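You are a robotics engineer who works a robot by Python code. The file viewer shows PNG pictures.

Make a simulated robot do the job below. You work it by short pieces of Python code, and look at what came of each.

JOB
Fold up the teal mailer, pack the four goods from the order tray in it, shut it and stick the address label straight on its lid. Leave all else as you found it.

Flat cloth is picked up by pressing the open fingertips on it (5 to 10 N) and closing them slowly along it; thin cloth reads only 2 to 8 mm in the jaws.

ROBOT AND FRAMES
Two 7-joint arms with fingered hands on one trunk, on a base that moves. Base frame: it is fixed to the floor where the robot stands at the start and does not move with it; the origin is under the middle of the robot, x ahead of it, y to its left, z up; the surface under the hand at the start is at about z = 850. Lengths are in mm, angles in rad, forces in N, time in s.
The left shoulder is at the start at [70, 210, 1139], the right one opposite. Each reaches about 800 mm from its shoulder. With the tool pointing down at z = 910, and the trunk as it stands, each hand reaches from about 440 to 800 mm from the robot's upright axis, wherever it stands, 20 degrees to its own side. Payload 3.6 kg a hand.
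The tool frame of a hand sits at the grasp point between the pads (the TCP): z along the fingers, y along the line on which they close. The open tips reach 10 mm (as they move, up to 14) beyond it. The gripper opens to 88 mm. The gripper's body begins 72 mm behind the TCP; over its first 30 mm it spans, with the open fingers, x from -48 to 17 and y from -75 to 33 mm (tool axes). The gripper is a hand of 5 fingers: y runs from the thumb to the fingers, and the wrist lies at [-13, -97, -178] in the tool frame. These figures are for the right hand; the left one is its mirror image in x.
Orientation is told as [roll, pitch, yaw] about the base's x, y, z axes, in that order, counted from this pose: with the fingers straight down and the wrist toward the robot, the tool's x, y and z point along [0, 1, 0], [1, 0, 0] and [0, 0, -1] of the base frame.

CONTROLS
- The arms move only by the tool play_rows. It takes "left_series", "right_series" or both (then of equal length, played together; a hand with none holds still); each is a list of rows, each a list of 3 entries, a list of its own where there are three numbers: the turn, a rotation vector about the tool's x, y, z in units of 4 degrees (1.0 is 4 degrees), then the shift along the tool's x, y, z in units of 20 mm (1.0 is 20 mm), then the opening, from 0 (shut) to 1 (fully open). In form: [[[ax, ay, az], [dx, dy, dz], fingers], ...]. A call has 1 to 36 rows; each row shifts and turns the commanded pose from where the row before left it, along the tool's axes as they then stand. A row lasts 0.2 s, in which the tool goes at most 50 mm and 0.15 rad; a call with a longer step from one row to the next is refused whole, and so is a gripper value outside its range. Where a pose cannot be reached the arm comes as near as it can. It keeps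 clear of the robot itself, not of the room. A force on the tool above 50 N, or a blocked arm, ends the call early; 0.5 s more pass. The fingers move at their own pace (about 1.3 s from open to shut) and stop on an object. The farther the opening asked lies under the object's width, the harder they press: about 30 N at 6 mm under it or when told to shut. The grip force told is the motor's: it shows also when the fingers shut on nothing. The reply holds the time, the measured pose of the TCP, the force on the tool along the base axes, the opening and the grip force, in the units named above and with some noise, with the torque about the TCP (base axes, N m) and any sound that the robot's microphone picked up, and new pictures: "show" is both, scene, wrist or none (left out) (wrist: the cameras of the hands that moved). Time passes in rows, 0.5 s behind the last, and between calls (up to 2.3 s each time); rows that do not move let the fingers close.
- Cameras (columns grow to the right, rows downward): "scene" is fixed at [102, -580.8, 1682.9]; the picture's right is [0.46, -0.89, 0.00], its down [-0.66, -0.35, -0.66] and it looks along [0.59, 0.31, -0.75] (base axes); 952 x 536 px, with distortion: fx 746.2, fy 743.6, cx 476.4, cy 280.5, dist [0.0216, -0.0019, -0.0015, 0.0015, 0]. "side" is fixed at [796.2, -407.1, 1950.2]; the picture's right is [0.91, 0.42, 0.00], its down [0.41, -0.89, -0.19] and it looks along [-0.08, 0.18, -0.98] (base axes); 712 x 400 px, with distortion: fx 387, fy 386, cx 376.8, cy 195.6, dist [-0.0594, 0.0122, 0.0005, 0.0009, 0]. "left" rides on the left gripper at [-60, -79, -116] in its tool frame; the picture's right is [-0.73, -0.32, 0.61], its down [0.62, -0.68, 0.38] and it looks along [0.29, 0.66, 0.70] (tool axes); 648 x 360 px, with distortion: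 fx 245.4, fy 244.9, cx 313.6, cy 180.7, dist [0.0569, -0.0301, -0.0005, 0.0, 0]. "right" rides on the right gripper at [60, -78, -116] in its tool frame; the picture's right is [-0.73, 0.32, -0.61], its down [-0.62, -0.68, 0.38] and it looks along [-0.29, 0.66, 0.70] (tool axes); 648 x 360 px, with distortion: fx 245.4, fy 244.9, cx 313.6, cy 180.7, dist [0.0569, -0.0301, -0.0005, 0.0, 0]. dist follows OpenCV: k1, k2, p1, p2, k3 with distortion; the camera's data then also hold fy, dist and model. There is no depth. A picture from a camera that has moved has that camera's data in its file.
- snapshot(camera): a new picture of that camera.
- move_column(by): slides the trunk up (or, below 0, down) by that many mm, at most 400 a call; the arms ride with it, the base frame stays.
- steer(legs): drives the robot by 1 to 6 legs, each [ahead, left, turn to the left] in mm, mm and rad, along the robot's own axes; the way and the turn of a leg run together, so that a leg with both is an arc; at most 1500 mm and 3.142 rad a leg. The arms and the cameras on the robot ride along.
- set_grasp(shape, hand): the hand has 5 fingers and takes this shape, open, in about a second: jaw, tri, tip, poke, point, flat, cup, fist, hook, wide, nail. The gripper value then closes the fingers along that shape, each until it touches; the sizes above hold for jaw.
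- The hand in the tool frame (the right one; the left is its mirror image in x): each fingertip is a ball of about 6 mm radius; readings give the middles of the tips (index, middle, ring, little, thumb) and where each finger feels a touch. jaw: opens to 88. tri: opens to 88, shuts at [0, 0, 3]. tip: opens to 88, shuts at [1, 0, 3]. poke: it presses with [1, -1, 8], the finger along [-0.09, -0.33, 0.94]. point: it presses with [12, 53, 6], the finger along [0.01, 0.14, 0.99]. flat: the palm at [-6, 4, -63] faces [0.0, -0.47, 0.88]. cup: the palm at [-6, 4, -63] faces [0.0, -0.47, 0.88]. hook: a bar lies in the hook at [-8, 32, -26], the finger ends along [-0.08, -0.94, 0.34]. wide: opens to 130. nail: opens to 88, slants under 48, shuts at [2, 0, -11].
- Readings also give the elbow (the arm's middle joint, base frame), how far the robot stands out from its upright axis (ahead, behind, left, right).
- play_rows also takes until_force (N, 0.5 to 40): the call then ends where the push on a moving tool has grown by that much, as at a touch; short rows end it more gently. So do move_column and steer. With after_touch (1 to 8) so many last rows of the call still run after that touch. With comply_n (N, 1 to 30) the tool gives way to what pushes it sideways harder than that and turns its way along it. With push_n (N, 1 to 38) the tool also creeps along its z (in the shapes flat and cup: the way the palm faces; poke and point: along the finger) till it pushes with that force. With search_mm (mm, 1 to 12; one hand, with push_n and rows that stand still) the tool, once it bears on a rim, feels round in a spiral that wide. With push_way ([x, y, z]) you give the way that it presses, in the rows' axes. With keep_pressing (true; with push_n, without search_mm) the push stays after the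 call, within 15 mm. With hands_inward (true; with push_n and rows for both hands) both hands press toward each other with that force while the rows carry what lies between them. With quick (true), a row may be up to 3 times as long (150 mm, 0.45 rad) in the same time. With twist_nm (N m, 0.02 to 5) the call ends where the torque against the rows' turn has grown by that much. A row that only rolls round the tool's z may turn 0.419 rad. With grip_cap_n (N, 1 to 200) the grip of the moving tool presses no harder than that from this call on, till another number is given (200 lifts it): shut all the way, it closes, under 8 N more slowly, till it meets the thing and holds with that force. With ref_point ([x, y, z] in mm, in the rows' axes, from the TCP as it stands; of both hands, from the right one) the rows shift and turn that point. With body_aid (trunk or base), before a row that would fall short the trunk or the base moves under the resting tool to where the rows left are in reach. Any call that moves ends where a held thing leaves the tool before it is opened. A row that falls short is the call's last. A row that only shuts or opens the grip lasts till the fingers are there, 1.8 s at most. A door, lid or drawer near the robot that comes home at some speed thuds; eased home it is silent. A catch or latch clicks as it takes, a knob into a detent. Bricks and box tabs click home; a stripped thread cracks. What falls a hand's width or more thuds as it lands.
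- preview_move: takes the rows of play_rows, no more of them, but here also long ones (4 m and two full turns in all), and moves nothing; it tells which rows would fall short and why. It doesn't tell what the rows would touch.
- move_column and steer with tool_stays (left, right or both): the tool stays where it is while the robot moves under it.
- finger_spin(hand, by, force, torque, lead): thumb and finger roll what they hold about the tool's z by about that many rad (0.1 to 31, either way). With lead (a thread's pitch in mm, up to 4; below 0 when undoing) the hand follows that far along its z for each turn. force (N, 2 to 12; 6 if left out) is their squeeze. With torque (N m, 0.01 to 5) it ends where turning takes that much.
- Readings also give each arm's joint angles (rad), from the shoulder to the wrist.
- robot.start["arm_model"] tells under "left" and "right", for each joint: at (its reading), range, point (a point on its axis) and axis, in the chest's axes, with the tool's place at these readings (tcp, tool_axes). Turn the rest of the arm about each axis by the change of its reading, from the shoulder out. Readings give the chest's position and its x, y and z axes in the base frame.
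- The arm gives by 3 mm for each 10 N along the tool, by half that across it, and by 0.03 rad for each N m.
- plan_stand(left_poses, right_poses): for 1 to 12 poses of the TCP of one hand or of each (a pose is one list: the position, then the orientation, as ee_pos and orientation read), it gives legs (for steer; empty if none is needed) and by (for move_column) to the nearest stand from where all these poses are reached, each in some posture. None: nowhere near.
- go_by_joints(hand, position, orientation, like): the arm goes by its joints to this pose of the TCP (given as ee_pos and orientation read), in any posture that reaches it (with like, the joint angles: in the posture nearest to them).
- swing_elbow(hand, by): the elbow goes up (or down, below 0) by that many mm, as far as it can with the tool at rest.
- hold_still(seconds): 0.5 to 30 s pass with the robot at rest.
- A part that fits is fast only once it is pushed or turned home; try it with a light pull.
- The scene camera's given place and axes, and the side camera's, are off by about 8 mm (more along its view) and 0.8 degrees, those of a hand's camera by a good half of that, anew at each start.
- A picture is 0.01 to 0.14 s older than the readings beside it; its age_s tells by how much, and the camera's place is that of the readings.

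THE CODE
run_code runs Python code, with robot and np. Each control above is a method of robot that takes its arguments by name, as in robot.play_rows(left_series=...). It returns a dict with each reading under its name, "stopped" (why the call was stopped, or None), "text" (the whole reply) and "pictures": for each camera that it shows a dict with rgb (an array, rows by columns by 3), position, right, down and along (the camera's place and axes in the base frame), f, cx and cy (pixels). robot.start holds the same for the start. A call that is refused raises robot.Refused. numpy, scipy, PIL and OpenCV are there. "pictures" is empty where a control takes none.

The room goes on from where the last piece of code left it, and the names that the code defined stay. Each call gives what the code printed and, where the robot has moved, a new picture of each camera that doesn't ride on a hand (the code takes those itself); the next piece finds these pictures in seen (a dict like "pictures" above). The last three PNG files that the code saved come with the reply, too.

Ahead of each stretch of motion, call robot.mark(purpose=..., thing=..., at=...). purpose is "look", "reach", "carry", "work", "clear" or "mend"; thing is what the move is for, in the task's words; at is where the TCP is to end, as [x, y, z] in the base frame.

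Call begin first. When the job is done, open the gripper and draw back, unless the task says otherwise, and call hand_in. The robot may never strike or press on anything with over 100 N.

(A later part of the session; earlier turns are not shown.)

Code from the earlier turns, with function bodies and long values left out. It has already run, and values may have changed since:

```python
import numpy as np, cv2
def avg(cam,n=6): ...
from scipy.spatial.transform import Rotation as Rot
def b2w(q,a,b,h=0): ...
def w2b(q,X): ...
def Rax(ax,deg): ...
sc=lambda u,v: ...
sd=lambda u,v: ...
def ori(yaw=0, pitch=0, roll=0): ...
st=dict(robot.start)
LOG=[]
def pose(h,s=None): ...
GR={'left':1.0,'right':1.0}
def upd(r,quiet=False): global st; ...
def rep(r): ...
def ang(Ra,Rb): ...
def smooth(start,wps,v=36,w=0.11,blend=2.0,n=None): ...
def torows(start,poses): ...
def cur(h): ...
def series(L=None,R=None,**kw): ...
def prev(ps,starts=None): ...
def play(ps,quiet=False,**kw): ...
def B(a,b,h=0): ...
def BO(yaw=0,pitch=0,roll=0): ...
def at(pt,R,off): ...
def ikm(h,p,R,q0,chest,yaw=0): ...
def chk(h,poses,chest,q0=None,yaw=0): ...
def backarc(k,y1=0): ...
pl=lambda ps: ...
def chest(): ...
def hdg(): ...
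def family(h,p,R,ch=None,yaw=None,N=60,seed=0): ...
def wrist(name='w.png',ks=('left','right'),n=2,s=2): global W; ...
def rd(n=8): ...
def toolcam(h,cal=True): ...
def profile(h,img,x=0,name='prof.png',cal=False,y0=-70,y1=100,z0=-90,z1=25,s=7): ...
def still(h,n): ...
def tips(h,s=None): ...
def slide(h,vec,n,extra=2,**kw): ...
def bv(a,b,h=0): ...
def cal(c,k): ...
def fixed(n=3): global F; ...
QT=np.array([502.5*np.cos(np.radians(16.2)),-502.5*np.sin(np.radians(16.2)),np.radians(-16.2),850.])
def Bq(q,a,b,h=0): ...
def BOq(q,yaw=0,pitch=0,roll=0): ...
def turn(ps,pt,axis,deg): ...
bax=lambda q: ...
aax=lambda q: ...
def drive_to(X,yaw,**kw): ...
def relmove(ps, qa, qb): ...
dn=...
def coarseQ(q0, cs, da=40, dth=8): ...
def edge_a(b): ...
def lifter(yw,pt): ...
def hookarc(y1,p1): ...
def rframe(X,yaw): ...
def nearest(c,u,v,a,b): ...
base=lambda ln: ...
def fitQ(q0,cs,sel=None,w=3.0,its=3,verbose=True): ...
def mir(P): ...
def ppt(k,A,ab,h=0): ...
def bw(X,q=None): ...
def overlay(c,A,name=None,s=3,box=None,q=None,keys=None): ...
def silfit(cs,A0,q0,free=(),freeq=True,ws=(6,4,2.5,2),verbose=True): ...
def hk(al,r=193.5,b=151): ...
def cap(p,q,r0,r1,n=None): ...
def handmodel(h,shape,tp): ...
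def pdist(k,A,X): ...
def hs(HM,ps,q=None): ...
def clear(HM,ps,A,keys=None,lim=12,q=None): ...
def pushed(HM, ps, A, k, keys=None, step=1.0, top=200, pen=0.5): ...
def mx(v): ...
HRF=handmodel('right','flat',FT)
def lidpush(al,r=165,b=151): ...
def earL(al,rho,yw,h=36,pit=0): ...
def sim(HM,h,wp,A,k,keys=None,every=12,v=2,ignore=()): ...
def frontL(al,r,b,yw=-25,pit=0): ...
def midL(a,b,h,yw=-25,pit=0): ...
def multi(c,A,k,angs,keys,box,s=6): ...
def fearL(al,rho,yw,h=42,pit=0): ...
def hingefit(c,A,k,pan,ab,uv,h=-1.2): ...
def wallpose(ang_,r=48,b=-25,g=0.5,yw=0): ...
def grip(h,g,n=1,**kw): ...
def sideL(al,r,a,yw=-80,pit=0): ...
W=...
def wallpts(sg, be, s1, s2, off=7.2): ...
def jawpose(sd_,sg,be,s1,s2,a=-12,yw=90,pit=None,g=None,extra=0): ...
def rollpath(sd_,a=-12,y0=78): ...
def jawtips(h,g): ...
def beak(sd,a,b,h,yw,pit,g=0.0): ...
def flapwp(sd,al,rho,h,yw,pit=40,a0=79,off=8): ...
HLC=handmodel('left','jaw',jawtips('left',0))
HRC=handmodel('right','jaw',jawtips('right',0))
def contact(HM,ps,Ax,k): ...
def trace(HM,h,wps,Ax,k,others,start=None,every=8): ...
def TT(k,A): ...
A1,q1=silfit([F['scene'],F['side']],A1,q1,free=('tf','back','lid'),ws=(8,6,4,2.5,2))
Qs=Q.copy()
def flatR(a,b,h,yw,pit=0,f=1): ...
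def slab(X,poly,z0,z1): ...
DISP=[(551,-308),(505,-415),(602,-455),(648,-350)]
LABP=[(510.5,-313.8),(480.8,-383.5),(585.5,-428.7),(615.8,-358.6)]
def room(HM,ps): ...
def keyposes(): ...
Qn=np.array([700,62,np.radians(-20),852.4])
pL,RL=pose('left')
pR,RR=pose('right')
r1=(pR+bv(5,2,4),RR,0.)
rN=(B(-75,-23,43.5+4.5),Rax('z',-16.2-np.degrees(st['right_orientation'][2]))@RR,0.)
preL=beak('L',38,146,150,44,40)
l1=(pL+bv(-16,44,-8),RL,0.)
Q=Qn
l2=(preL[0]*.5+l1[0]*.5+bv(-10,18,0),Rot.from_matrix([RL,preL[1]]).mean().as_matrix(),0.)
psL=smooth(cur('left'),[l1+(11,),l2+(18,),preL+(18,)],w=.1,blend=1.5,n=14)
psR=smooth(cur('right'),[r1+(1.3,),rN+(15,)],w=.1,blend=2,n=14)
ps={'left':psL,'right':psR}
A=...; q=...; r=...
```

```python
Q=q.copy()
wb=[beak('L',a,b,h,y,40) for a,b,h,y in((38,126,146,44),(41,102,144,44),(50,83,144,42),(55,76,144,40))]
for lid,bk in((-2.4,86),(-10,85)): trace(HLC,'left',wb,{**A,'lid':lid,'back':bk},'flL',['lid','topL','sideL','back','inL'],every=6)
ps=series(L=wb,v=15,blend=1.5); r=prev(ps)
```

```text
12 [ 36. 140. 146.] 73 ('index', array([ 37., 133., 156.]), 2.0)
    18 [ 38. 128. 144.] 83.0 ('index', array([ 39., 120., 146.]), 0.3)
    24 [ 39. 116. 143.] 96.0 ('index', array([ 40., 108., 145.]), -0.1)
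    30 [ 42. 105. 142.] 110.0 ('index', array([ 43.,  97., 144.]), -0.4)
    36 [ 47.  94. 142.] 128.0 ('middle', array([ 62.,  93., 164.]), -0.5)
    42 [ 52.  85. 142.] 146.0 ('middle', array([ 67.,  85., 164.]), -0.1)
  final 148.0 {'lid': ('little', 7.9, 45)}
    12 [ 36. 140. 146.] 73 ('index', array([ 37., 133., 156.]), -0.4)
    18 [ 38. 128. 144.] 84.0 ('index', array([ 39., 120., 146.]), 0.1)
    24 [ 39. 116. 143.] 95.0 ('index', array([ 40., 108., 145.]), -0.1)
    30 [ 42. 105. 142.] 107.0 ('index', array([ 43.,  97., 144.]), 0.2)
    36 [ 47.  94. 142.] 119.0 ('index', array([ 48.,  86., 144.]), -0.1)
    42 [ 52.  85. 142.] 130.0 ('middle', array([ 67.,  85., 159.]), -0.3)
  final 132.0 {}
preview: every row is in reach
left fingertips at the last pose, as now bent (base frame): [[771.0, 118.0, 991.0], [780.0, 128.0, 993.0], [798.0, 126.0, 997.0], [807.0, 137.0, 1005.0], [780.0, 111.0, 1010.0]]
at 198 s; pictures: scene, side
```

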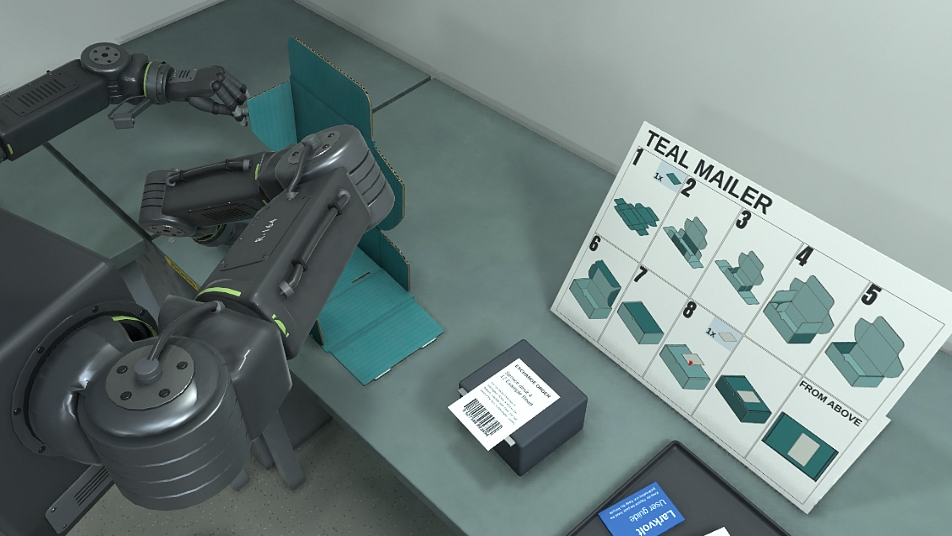

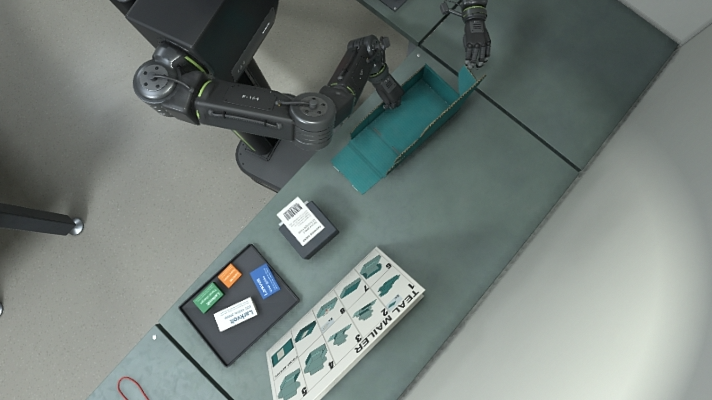

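```python
robot.mark(purpose='work',thing='front wall of the teal mailer, held down',at=pose('right')[0].round(0).tolist())
r=upd(robot.play_rows(right_series=still('right',4),push_n=16,push_way=dn('right'),keep_pressing=True,grip_cap_n=30))
wb=[beak('L',a,b,h,y,40) for a,b,h,y in((38,126,146,44),(41,102,144,44),(48,86,144,42),(53,78,144,40))]
ps=series(L=wb,v=15,blend=1.5)
robot.mark(purpose='work',thing='left flap of the lid',at=wb[-1][0].round(0).tolist())
r=play(ps)
fixed(); A1={**A,'flL':130,'lid':-9,'back':85,'tf':0.01}
A1,q=silfit([F['scene'],F['side']],A1,Q,free=('back','lid'),ws=(10,8,6,4,2.5,2))
overlay(F['side'],A1,'b.png',s=6,q=q); overlay(F['scene'],A1,'a.png',s=3,q=q)
W['left']=avg('left',2); overlay(cal(W['left'],'left'),A1,'c.png',s=2,q=q,box=(0,0,648,360))
```

```text
t 199.1 stopped: None
  L [788.4, 194.6, 1001.7] box [ 33.5 158.8 149.3] rpy [  0.3 -39.8 -63.8] F [-0.6, 0.3, 0.4] w 0.0 g 29.8
  R [621.3, 65.8, 894.3] box [-73.1 -23.2  41.9] rpy [  0.3   2.7 -15.9] F [-1.5, -2.8, 16.5] w 0.0 g 29.8
   | left_mean force: [-0.24, -0.24, 0.04]
   | right_mean force: [-0.88, -2.62, 10.46]
   | right_still pressing with: 16
   | right_touch: [[6.3, -0.2, 3.5], [-8.0, -1.5, 2.5], [-22.9, -2.9, -0.4], -, [-0.1, -2.5, 2.1]]
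   | right joints allow a turn about the tool's z of: [0.349, -1.571]
t 201.1 stopped: None
  L [774.6, 121.0, 996.1] box [ 48.3  85.4 143.7] rpy [  0.1 -40.3 -62.2] F [-1.1, 2.4, 1.7] w 0.0 g 5.2
  R [621.4, 65.9, 894.2] box [-73.1 -23.1  41.8] rpy [  0.3   2.7 -15.9] F [-1.6, -4.2, 16.6] w 0.0 g 29.3
   | right_still pressing with: 16
   | right_touch: [[5.6, 0.7, 4.2], [-7.1, -1.2, 3.0], [-23.0, -2.7, -1.1], -, [0.1, -2.4, 1.9]]
   | left joints allow a turn about the tool's z of: [0.873, -0.524]
[164, 256] pts, mad 0.39 [697.4  59.4] -21.91 {'back': 88.6, 'lid': -7.4}
at 207 s; pictures: scene, side, b.png, a.png, c.png
```

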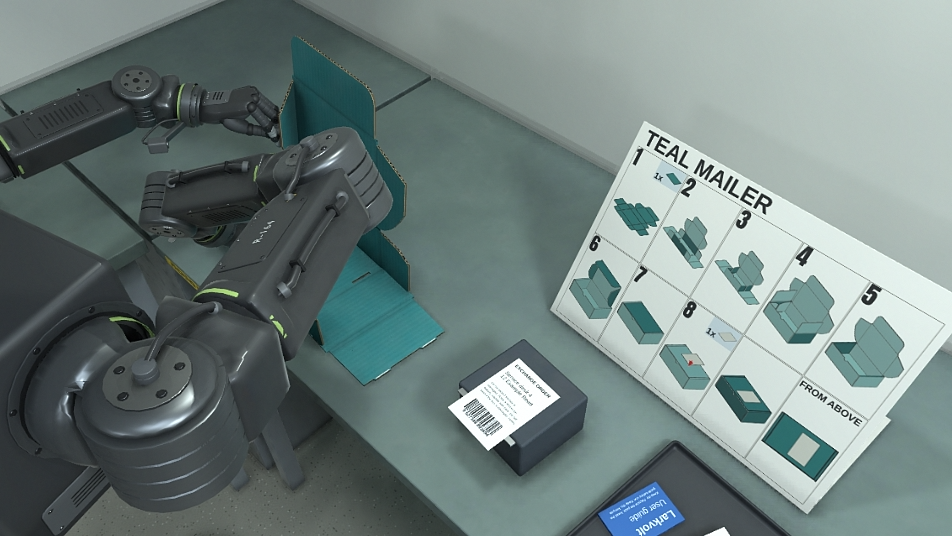

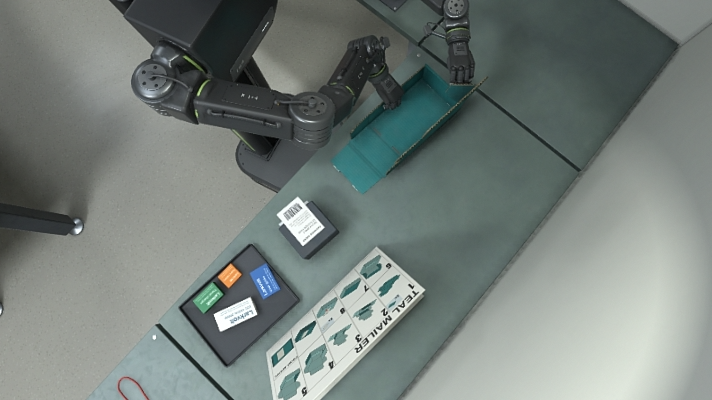

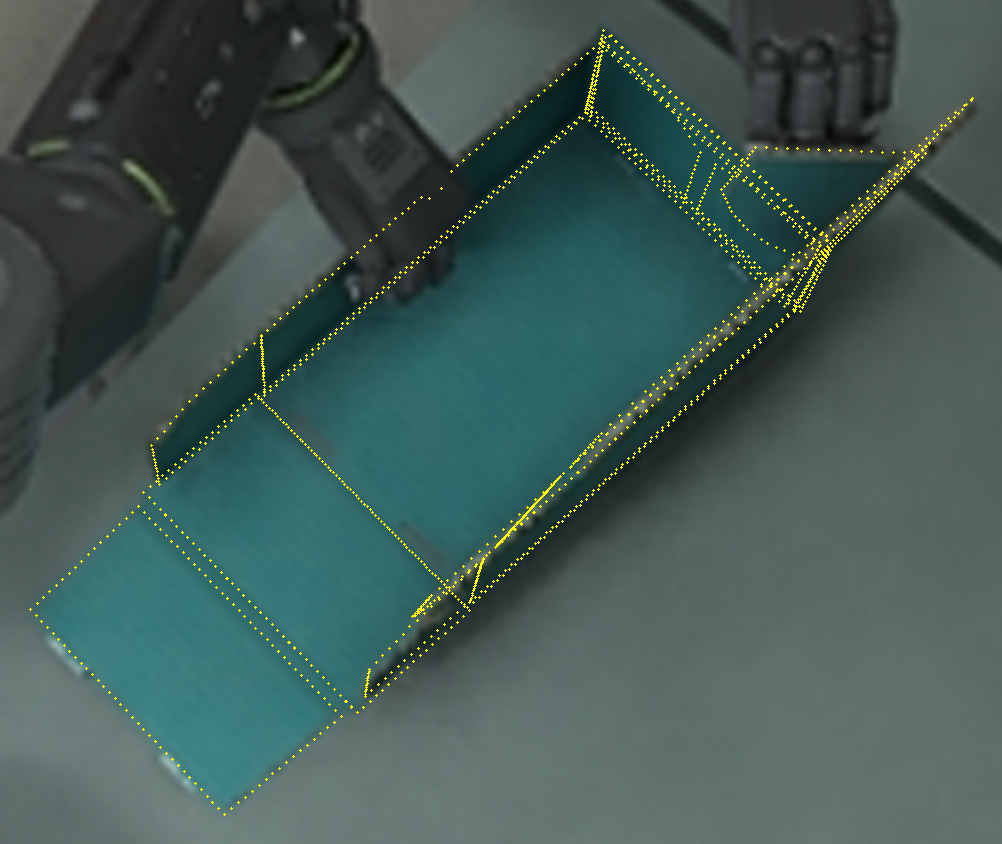

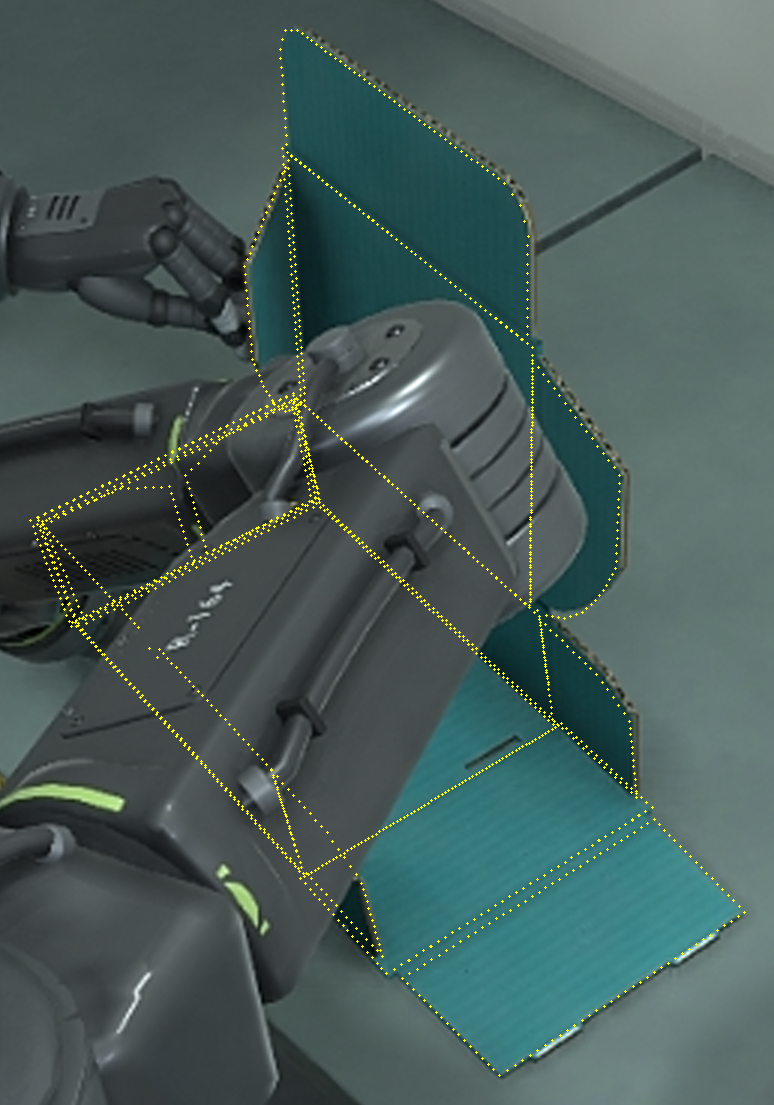

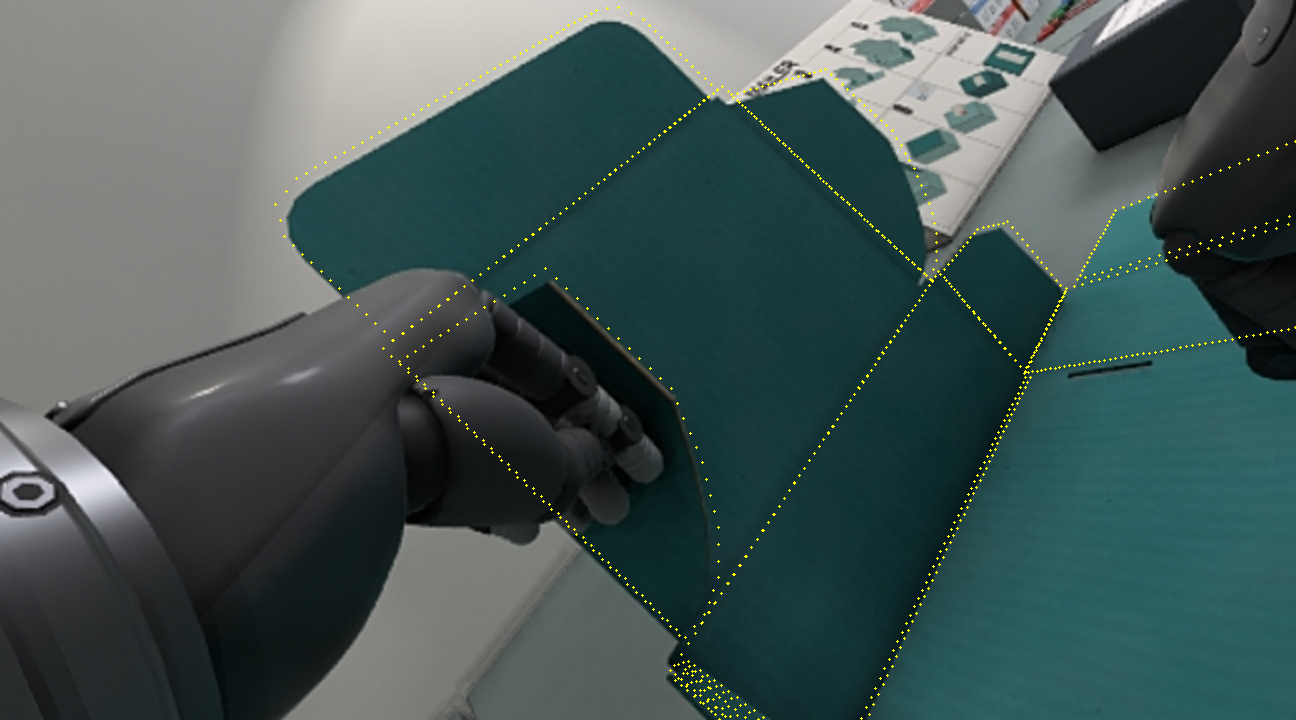

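```python
Q=np.array([697.6,59.6,np.radians(-21.95),852.4]); A.update(flL=89,back=86.3,lid=-2.6)
def earR(al,rho,yw,h=36,pit=0):
    t=np.radians(al); return flatR(76-rho*np.sin(t),114.5+rho*np.cos(t),h,yw,pit,0)
def fearR(al,rho,yw,h=42,pit=0,f=1):
    t=np.radians(al); return flatR(-79+rho*np.sin(t),114.5+rho*np.cos(t),h,yw,pit,f)
stg=flatR(50,222,52,62,0,0)
wbe=[flatR(92,204,40,64,0,0),flatR(104,166,36,64,0,0),earR(-10,48,64),earR(20,50,64),earR(50,52,62),earR(80,54,58),earR(105,54,52),earR(124,54,46)]
print(chk('right',[stg]+wbe,chest(),yaw=hdg()))
Ax=trace(HRF,'right',wbe,A,'beR',['back','lid','flR','feR','sideR','inR','base','front'],start=stg,every=10)
print([room(HRF,w)['label'] for w in [stg]+wbe])
for e in LOG:
    if e.get('left_shape')=='flat' and 'left_ee_pos' in e: print(e['time_s'],np.round(e['left_ee_pos']),np.degrees(e['left_orientation']).round(0))
```

```text
0.29 0.49 0.70 0.69 0.60 0.53 0.49 0.37 0.28
    50 [  72. -241.   14.] 0.0 ('index', array([  88., -190.,   51.]), 1.7)
    60 [  52. -238.   14.] 15.0 ('index', array([  69., -187.,   51.]), 0.5)
    70 [  32. -237.   14.] 31.0 ('index', array([  59., -161.,   36.]), -0.4)
    80 [  15. -228.   14.] 51.0 ('index', array([  43., -152.,   36.]), -0.5)
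    90 [   1. -214.   14.] 70.0 ('index', array([  31., -139.,   36.]), 0.2)
    100 [ -10. -198.   14.] 87.0 ('index', array([  24., -124.,   36.]), -0.2)
    110 [ -15. -179.   14.] 104.0 ('index', array([  24., -108.,   36.]), -0.4)
    120 [ -17. -159.   14.] 128.0 ('middle', array([ 47., -99.,  29.]), -0.1)
  final 139.0 {}
[('flange', 59), ('flange', 63), ('wrist', 84), ('wrist', 86), ('wrist', 86), ('wrist', 95), ('wrist', 116), ('wrist', 143), ('wrist', 166)]
107.7 [773. 267. 904.] [  0.  -0. -72.]
111.5 [843. 244. 973.] [ -0.   0. -75.]
113.1 [842. 244. 973.] [  0.   0. -75.]
118.0 [675. 186. 953.] [   0.   -0. -101.]
120.2 [800. 186. 990.] [ -0.   0. -81.]
124.3 [672. 120. 871.] [ -0.  -0. -57.]
125.9 [674. 176. 875.] [ -0.   1. -62.]
127.6 [673. 175. 959.] [ -0.   1. -62.]
129.4 [575. 191. 958.] [ -0.   1. -60.]
133.0 [440. 110. 828.] [ -0.   0. -30.]
134.4 [439. 110. 829.] [ -0.  -0. -30.]
139.3 [555.  67. 910.] [  0.  15. -27.]
145.1 [653. 141. 924.] [   0.   28. -100.]
147.3 [620. 228. 907.] [  0.  10. -77.]
150.5 [620. 339. 842.] [ -0.  -0. -77.]
151.4 [620. 339. 841.] [ -1.  -0. -77.]
153.8 [620. 339. 841.] [ -1.  -0. -77.]
155.4 [620. 339. 841.] [ -1.  -0. -77.]
157.1 [620. 339. 841.] [ -1.  -0. -77.]
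158.7 [624. 301. 841.] [  0.  -0. -80.]
160.4 [624. 301. 842.] [  0.   0. -80.]
161.8 [624. 301. 842.] [  0.  -0. -80.]
163.4 [624. 301. 842.] [  0.  -0. -80.]
167.3 [654. 156. 972.] [ -0.   0. -86.]
170.0 [635. 262. 947.] [  0. -25. -78.]
at 207 s; pictures: none, as the robot has not moved
```

```python
wbe=wbe[:-1]+[earR(120,54,47)]
Ax=trace(HRF,'right',wbe,A,'beR',['back','lid','flR','feR','sideR','inR','base','front'],start=stg,every=200)
A2={**A,'beR':88}
wgo=[earR(80,62,52,h=40),flatR(-5,190,48,62),flatR(-55,212,48,68),flatR(-104,200,44,68),flatR(-110,165,42,68)]
wfe=[fearR(al,rho,yw) for al,rho,yw in((-10,50,68),(20,50,70),(50,52,74),(80,54,78),(105,54,84),(122,54,88))]
print(chk('right',wgo+wfe,chest(),yaw=hdg()))
Ax=trace(HRF,'right',wgo+wfe,A2,'feR',['back','lid','flR','sideR','inR','base','front','beR'],start=earR(80,62,52,h=40),every=10)
# hand swap
Lhold=(B(-76,30,45),BO(-2,2),0.4)
wl=[beak('L',25,135,150,42,38),(B(-35,120,150),BO(-25,22),0.2),(B(-74,45,112),BO(-4,4),0.4),(B(-76,32,80),BO(-2,2),0.4),Lhold]
pR,RR=pose('right')
wr=[(pR,RR,0.35),(B(-73,-30,100),RR,0.4),(B(-62,-130,118),BO(32,2),0.5),(stg[0]+bv(0,0,50),stg[1],0.6)]
print(chk('left',wl,chest(),yaw=hdg()),'|',chk('right',wr,chest(),yaw=hdg()))
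n=17
psL=smooth(cur('left'),[wl[0]+(14,),wl[1]+(16,),wl[2]+(22,),wl[3]+(22,),wl[4]+(16,)],n=n); psR=smooth(cur('right'),[wr[0],wr[1]+(28,),wr[2]+(34,),wr[3]+(22,)],n=n)
def h2h(pl,pr,HL_,HR_):
    a=pl[0]+HL_[0][:,:3]@pl[1].T; b=pr[0]+HR_[0][:,:3]@pr[1].T
    return round(float((np.linalg.norm(a[:,None]-b[None],axis=-1)-HL_[0][:,3][:,None]-HR_[0][:,3][None]).min()))
for l,r_ in zip(psL,psR):
    HL_=handmodel('left','jaw',jawtips('left',l[2])); HR_=handmodel('right','jaw',jawtips('right',r_[2]))
    print(h2h(l,r_,HL_,HR_),w2b(Q,l[0]).round(0),clear(HL_,l,A),w2b(Q,r_[0]).round(0),clear(HR_,r_,A))
ps={'left':psL,'right':psR}; r=prev(ps)
```

```text
final 134.0 {}
0.45 0.25 0.12 0.04 0.09 0.13 0.20 0.31 0.42 0.52 0.57
    120 [-126. -241.   27.] 11.0 ('ring', array([ -71., -176.,   46.]), -0.3)
    130 [-106. -241.   27.] 28.0 ('ring', array([ -53., -174.,   46.]), 0.2)
    140 [ -87. -235.   27.] 43.0 ('ring', array([ -36., -167.,   46.]), -0.5)
    150 [ -69. -227.   27.] 60.0 ('middle', array([ -38., -145.,   42.]), -0.1)
    160 [ -56. -212.   27.] 82.0 ('middle', array([ -28., -128.,   42.]), -0.0)
    170 [ -47. -194.   27.] 106.0 ('index', array([ -46., -113.,   49.]), -0.4)
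    180 [ -45. -176.   27.] 141.0 ('index', array([-51., -95.,  49.]), -0.2)
  final 146.0 {'beR': ('little', -2.9, 178)}
0.40 0.66 0.31 0.34 0.40 | 0.10 0.13 0.21 0.35
77 [ 47.  90. 144.] {'flL': ('thumb', -9.1)} [-73. -23.  42.] {'front': ('thumb', -1.0)}
85 [ 42. 100. 145.] {'flL': ('middle', -8.1)} [-73. -23.  43.] {'front': ('thumb', 5.0)}
98 [ 36. 114. 146.] {'flL': ('index', -7.5)} [-73. -24.  56.] {'front': ('thumb', 10.7)}
118 [ 30. 128. 147.] {'flL': ('index', 5.5)} [-73. -29.  80.] {}
144 [ 21. 137. 148.] {} [-71. -44.  99.] {}
167 [  8. 137. 149.] {} [-69. -68. 107.] {}
183 [ -8. 131. 149.] {} [-66. -95. 112.] {}
198 [-24. 123. 149.] {} [ -62. -121.  115.] {}
205 [-38. 111. 145.] {} [ -54. -145.  114.] {}
204 [-49.  94. 137.] {} [ -44. -167.  110.] {}
202 [-58.  75. 127.] {} [ -33. -189.  105.] {}
202 [-68.  57. 117.] {} [ -22. -211.  100.] {}
210 [-74.  42. 101.] {} [ -11. -232.   95.] {}
230 [-76.  34.  82.] {} [  -0. -254.   90.] {}
258 [-76.  31.  63.] {} [  11. -276.   85.] {}
274 [-76.  30.  50.] {} [  18. -292.   82.] {}
280 [-76.  30.  45.] {} [  21. -298.   81.] {}
preview: every row is in reach
left fingertips at the last pose, as now bent (base frame): [[638.0, 111.0, 894.0], [637.0, 126.0, 898.0], [649.0, 137.0, 896.0], [655.0, 149.0, 906.0], [654.0, 111.0, 902.0]]
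right fingertips at the last pose, as now bent (base frame): [[605.0, -219.0, 925.0], [613.0, -229.0, 926.0], [621.0, -241.0, 931.0], [629.0, -250.0, 940.0], [600.0, -227.0, 927.0]]
at 209 s; pictures: scene, side
```

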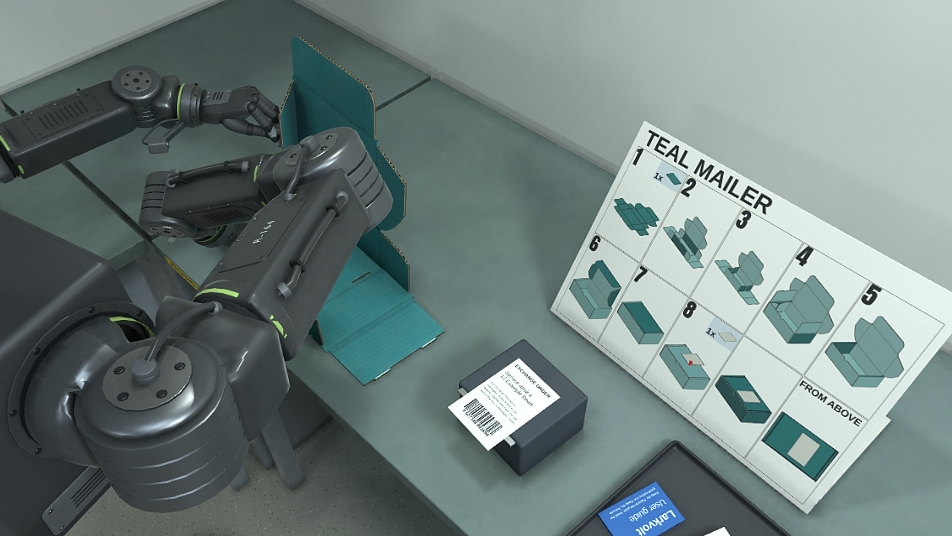

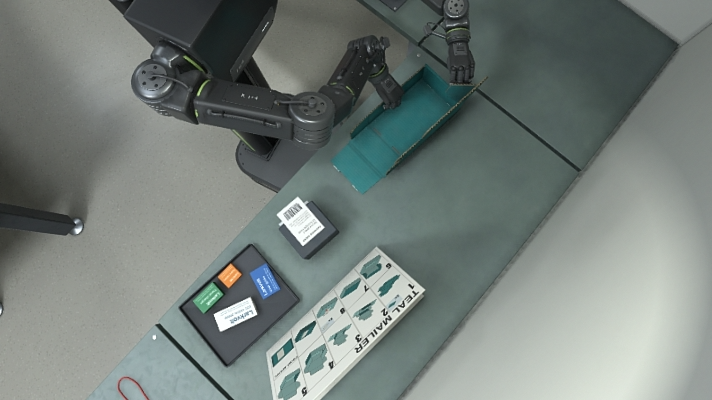

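```python
Lhold=(B(-76.5,30,45),BO(-4,2),0.35); wl[3]=(B(-76,32,80),BO(-4,2),0.4); wl[4]=Lhold
n=19
psL=smooth(cur('left'),[wl[0]+(15,),wl[1]+(15,),wl[2]+(18,),wl[3]+(20,),wl[4]+(16,)],n=n)
psR=[cur('right')]*3+smooth(cur('right'),[wr[0],wr[1]+(28,),wr[2]+(34,),wr[3]+(26,)],n=n-3)
print(min(h2h(l,r_,HLC,HRC) for l,r_ in zip(psL,psR)))
ps={'left':psL,'right':psR}; r=prev(ps)
if 'every row' in r['text']:
    robot.mark(purpose='reach',thing='front wall (left hand) and right back ear of the teal mailer',at=Lhold[0].round(0).tolist())
    r=play(ps)
    fixed()
    A,q=silfit([F['scene'],F['side']],A,Q,free=('back','lid','flL'),ws=(6,4,2.5,2))
    overlay(F['side'],A,'b.png',s=6,q=q); overlay(F['scene'],A,'a.png',s=3,q=q)
    W['left']=avg('left',2); overlay(cal(W['left'],'left'),A,'c.png',s=2,q=q,box=(0,0,648,360))
```

```text
77
preview: every row is in reach
left fingertips at the last pose, as now bent (base frame): [[637.0, 112.0, 894.0], [638.0, 126.0, 898.0], [650.0, 137.0, 896.0], [656.0, 148.0, 907.0], [653.0, 110.0, 902.0]]
right fingertips at the last pose, as now bent (base frame): [[605.0, -219.0, 925.0], [613.0, -229.0, 926.0], [621.0, -241.0, 931.0], [629.0, -251.0, 940.0], [600.0, -227.0, 927.0]]
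t 217.0 stopped: stopped in row 19 (left hand): the force on the tool passed its limit at 52 N (the readings are from after the stop); the commanded pose is now the measured one
  L [643.8, 117.0, 930.8] box [-71.4  33.1  78.4] rpy [ -0.5  -2.2 -26.4] F [0.0, 1.6, 18.9] w 11.4 g 0.1
  R [603.7, -220.3, 928.6] box [  17.5 -294.7   76.2] rpy [-0.1  0.1 39.4] F [-0.6, 0.2, 0.5] w 50.9 g 0.1
   | left joints allow a turn about the tool's z of: [3.491, -0.524]
   | right joints allow a turn about the tool's z of: [2.269, -0.175]
   | stops so far: 1, the hardest at 52 N
   | stopped in row 19 (left hand): the force on the tool passed its limit at 52 N (the readings are from after the stop); the commanded pose is now the measured one
[279, 435] pts, mad 0.59 [693.9  62.6] -21.18 {'back': 80.9, 'lid': 4.9, 'flL': 103.8}
at 217 s; hardest force stop 52 N; pictures: scene, side, b.png, a.png, c.png
```

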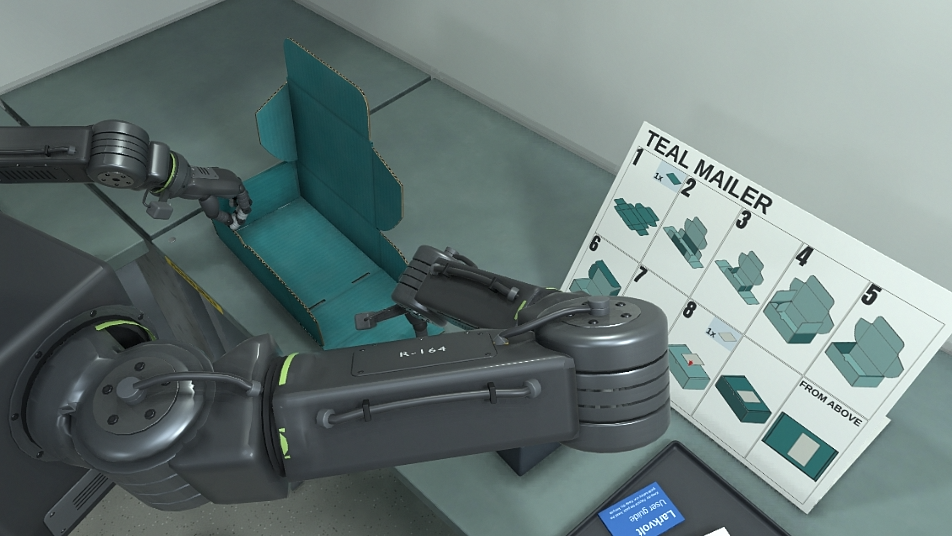

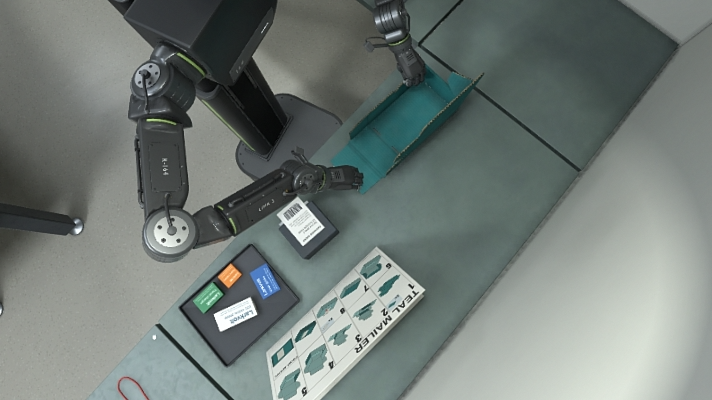

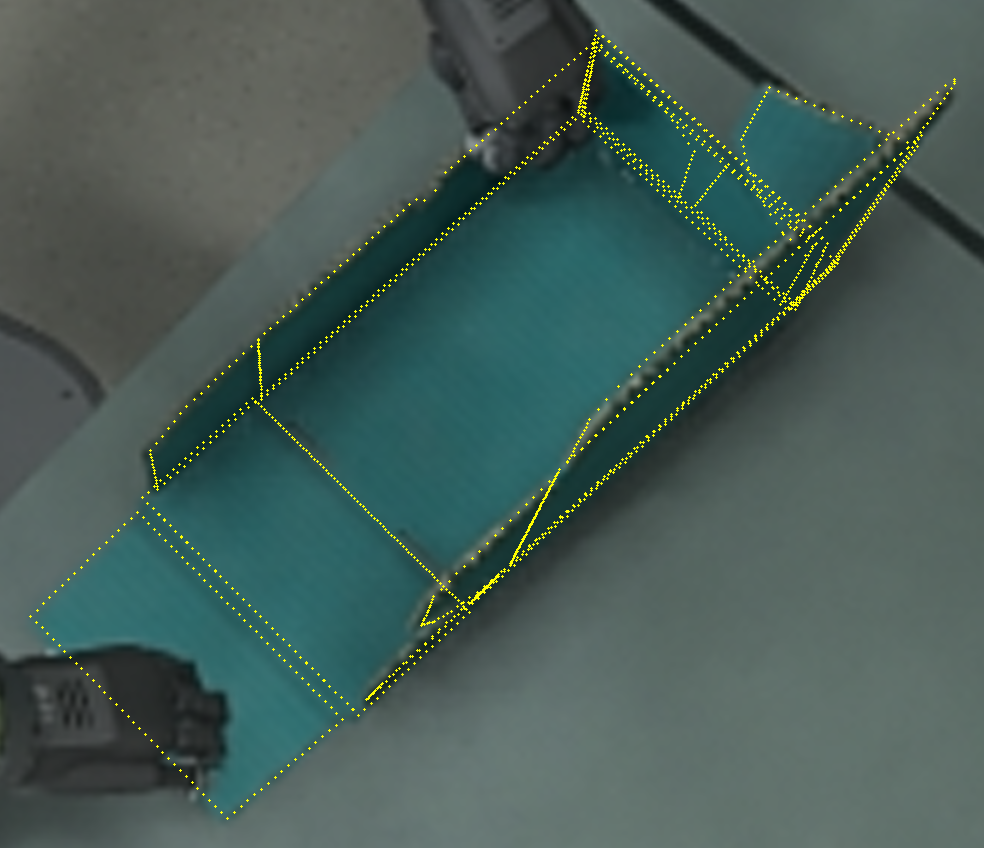

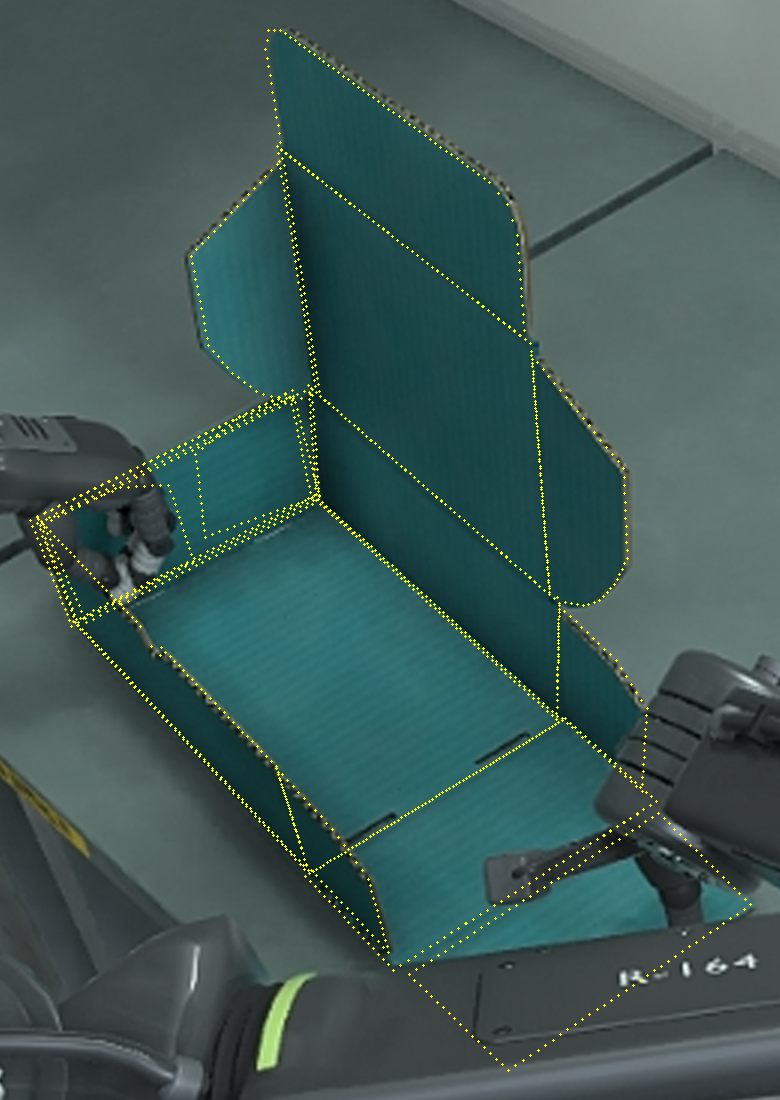

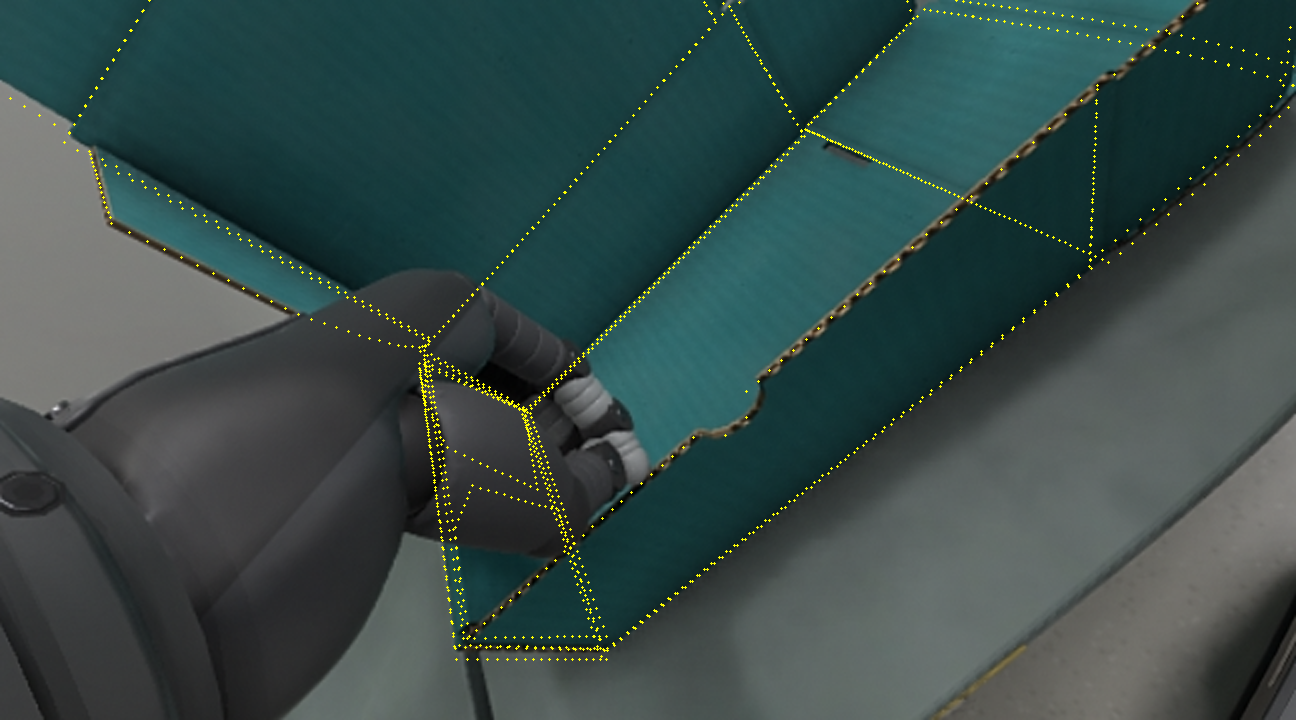

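```python
GR['left']=0.13; GR['right']=0.6
print(st['text'])
p,R=pose('left')
up=(B(-77,31,96),BO(-4,2),0.45)
ps=series(L=[(p+[0,0,10],R,0.3),up],v=10,blend=1); ps['left']+=[ps['left'][-1]]*2
robot.mark(purpose='mend',thing='front wall of the teal mailer',at=up[0].round(0).tolist())
r=play(ps); print(tips('left').round(0))
fixed()
A.update(back=86,lid=-2,flL=100)
A,q=silfit([F['scene'],F['side']],A,Q,free=('back','lid','flL','front'),ws=(6,4,2.5,2))
overlay(F['scene'],A,'a.png',s=3,q=q)
W['left']=avg('left',2); overlay(cal(W['left'],'left'),A,'c.png',s=2,q=q,box=(0,0,648,360))
```

```text
time_s: 217.0
left_ee_pos: [643.8, 117.0, 930.8]
left_orientation: [-0.008, -0.038, -0.46]
left_force: [0.0, 1.6, 18.9]
left_ft_torque: [-0.05, 0.12, 0.01]
left_grip_width: 11.4
left_grasp_force: 0.1
left_shape: jaw
left_fingertips: [[-3.5, -2.8, -4.6], [9.4, -0.3, -5.6], [23.2, 14.9, 0.3], [35.4, 15.3, -10.0], [0.8, 6.9, -5.0]]
left_joint angles: [0.778, 1.07, -1.145, 2.15, 0.691, -0.965, 0.724]
left_elbow: [387.0, 412.5, 1127.7]
right_ee_pos: [603.7, -220.3, 928.6]
right_orientation: [-0.002, 0.001, 0.687]
right_force: [-0.6, 0.2, 0.5]
right_ft_torque: [-0.01, 0.02, 0.02]
right_grip_width: 50.9
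right_grasp_force: 0.1
right_shape: jaw
right_fingertips: [[4.5, 33.0, 2.8], [-9.1, 31.1, 3.2], [-23.1, 32.0, -0.3], [-36.7, 35.0, -9.4], [-0.2, -31.7, 2.3]]
right_joint angles: [1.721, 1.019, -2.251, 2.176, 0.747, -0.559, 0.878]
right_elbow: [413.3, -512.2, 1254.8]
left joints allow a turn about the tool's z of: [3.491, -0.524]
right joints allow a turn about the tool's z of: [2.269, -0.175]
trunk travel left (down, up): [-774.0, 166.0]
robot x, y, heading: [175.1, -46.0, -0.03]
stands out: [514.0, 267.0, 537.0, 535.0]
chest position: [175.3, -47.9, 1242.2]
chest axes: [[0.9996, -0.0279, -0.0002], [0.0279, 0.9996, 0.0003], [0.0002, -0.0003, 1.0]]
stops so far: 1, the hardest at 52 N
stopped in row 19 (left hand): the force on the tool passed its limit at 52 N (the readings are from after the stop); the commanded pose is now the measured one
t 219.4 stopped: None
  L [636.7, 118.7, 942.4] box [-78.6  32.1  90. ] rpy [  0.2  -1.8 -25.9] F [0.3, 0.4, -0.2] w 16.6 g 0.0
  R [605.0, -220.7, 928.4] box [  18.9 -294.6   76. ] rpy [-0.1  0.1 39.4] F [-0.4, -0.4, 0.7] w 50.9 g 0.1
   | left_mean force: [-0.14, -0.15, -0.18]
   | right_mean force: [0.04, 0.02, -0.1]
   | left joints allow a turn about the tool's z of: [3.491, -0.524]
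   | stops so far: 1, the hardest at 52 N
[[-83.  29.  96.]
 [-78.  41.  97.]
 [-51.  53.  90.]
 [-49.  66. 101.]
 [-72.  31.  96.]]
[277, 453] pts, mad 0.56 [693.9  62.6] -21.21 {'back': 80.8, 'lid': 4.9, 'flL': 103.8, 'front': 91.7}
at 225 s; pictures: scene, side, a.png, c.png
```

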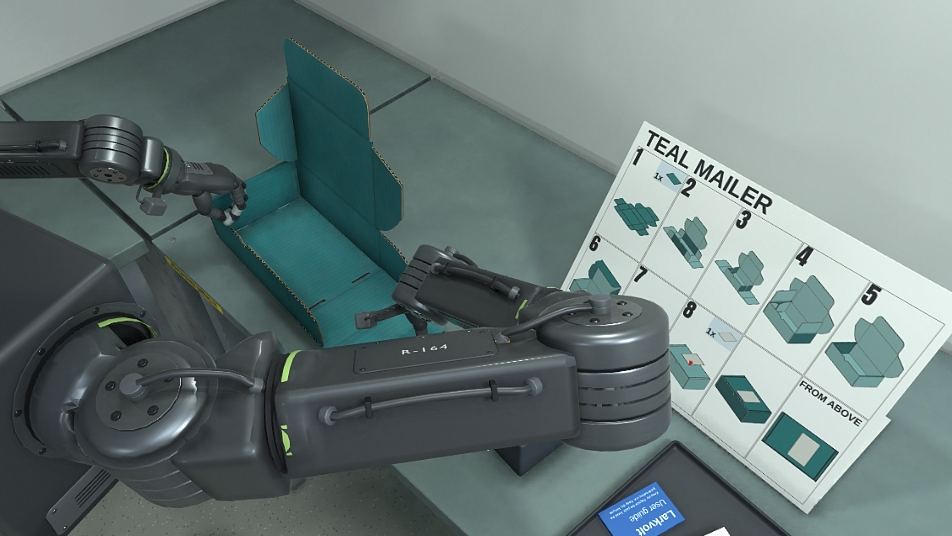

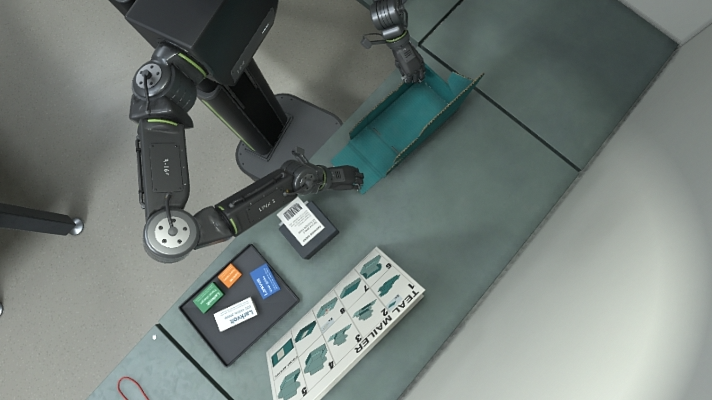

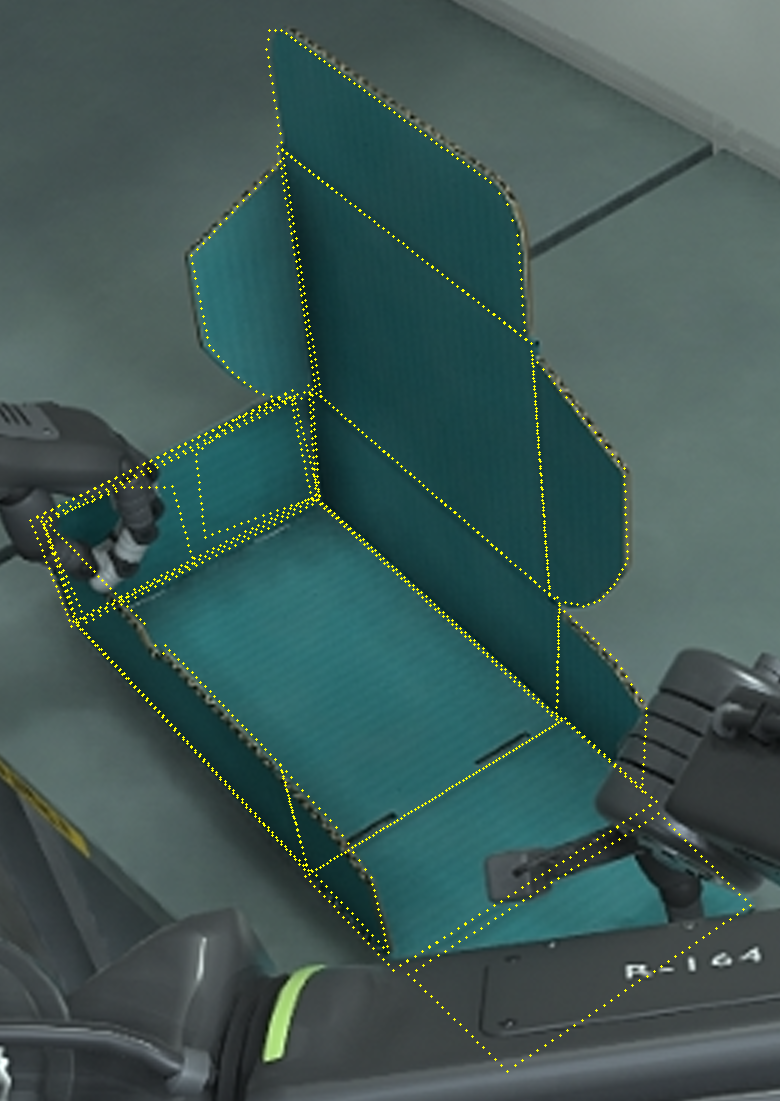

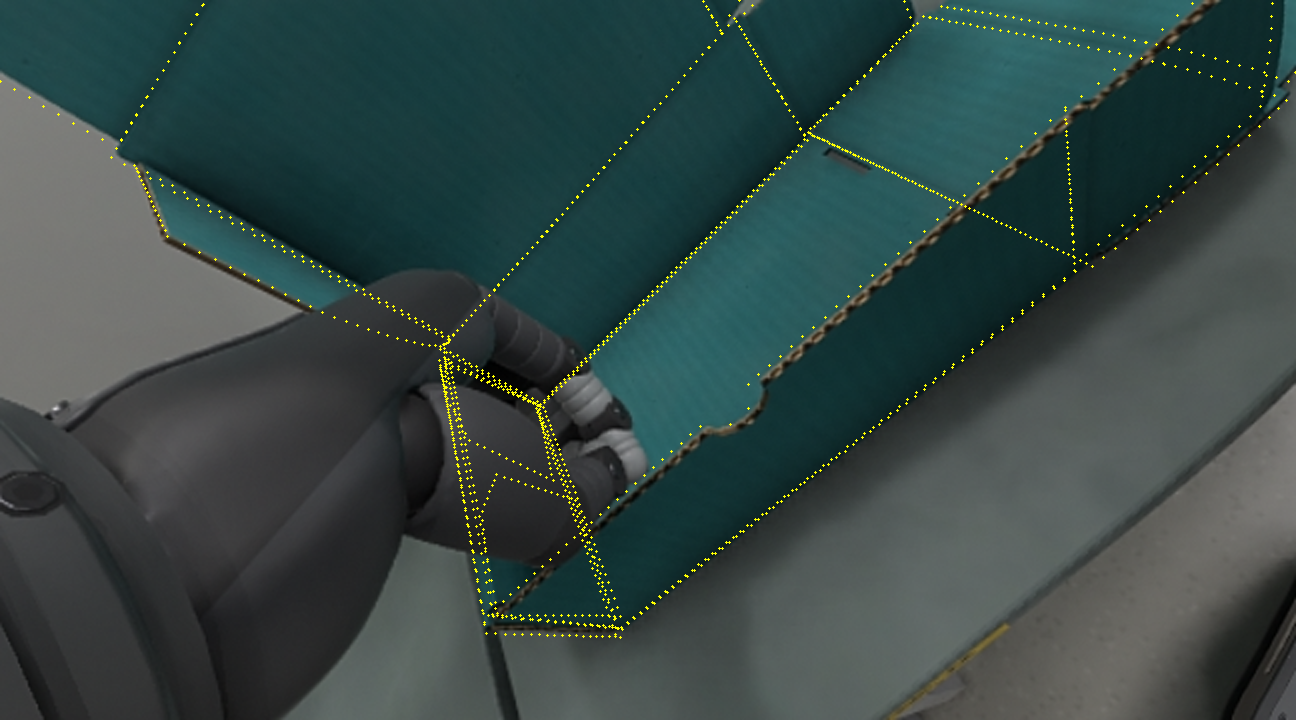

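```python
robot.mark(purpose='mend',thing='left thumb caught behind the fingers',at=pose('left')[0].round(0).tolist())
r=grip('left',1.0,n=2); print(st['left_fingertips'])
```

```text
t 227.4 stopped: None
  L [637.0, 118.2, 942.6] box [-78.1  31.7  90.2] rpy [  0.2  -1.8 -25.9] F [0.1, -0.8, 0.0] w 86.8 g 0.1
  R [605.1, -220.7, 928.2] box [  19.  -294.6   75.8] rpy [-0.1  0.1 39.4] F [0.4, 0.1, -0.2] w 50.9 g 0.1
   | left_mean force: [-0.12, 0.1, -0.09]
   | right_mean force: [0.16, 0.09, 0.33]
   | left joints allow a turn about the tool's z of: [3.491, -0.524]
   | stops so far: 1, the hardest at 52 N
[[-5.3, 50.0, 2.2], [9.8, 50.2, 4.5], [22.6, 50.1, -0.9], [36.3, 46.8, -14.7], [0.0, -49.5, 1.1]]
at 227 s; pictures: scene, side
```

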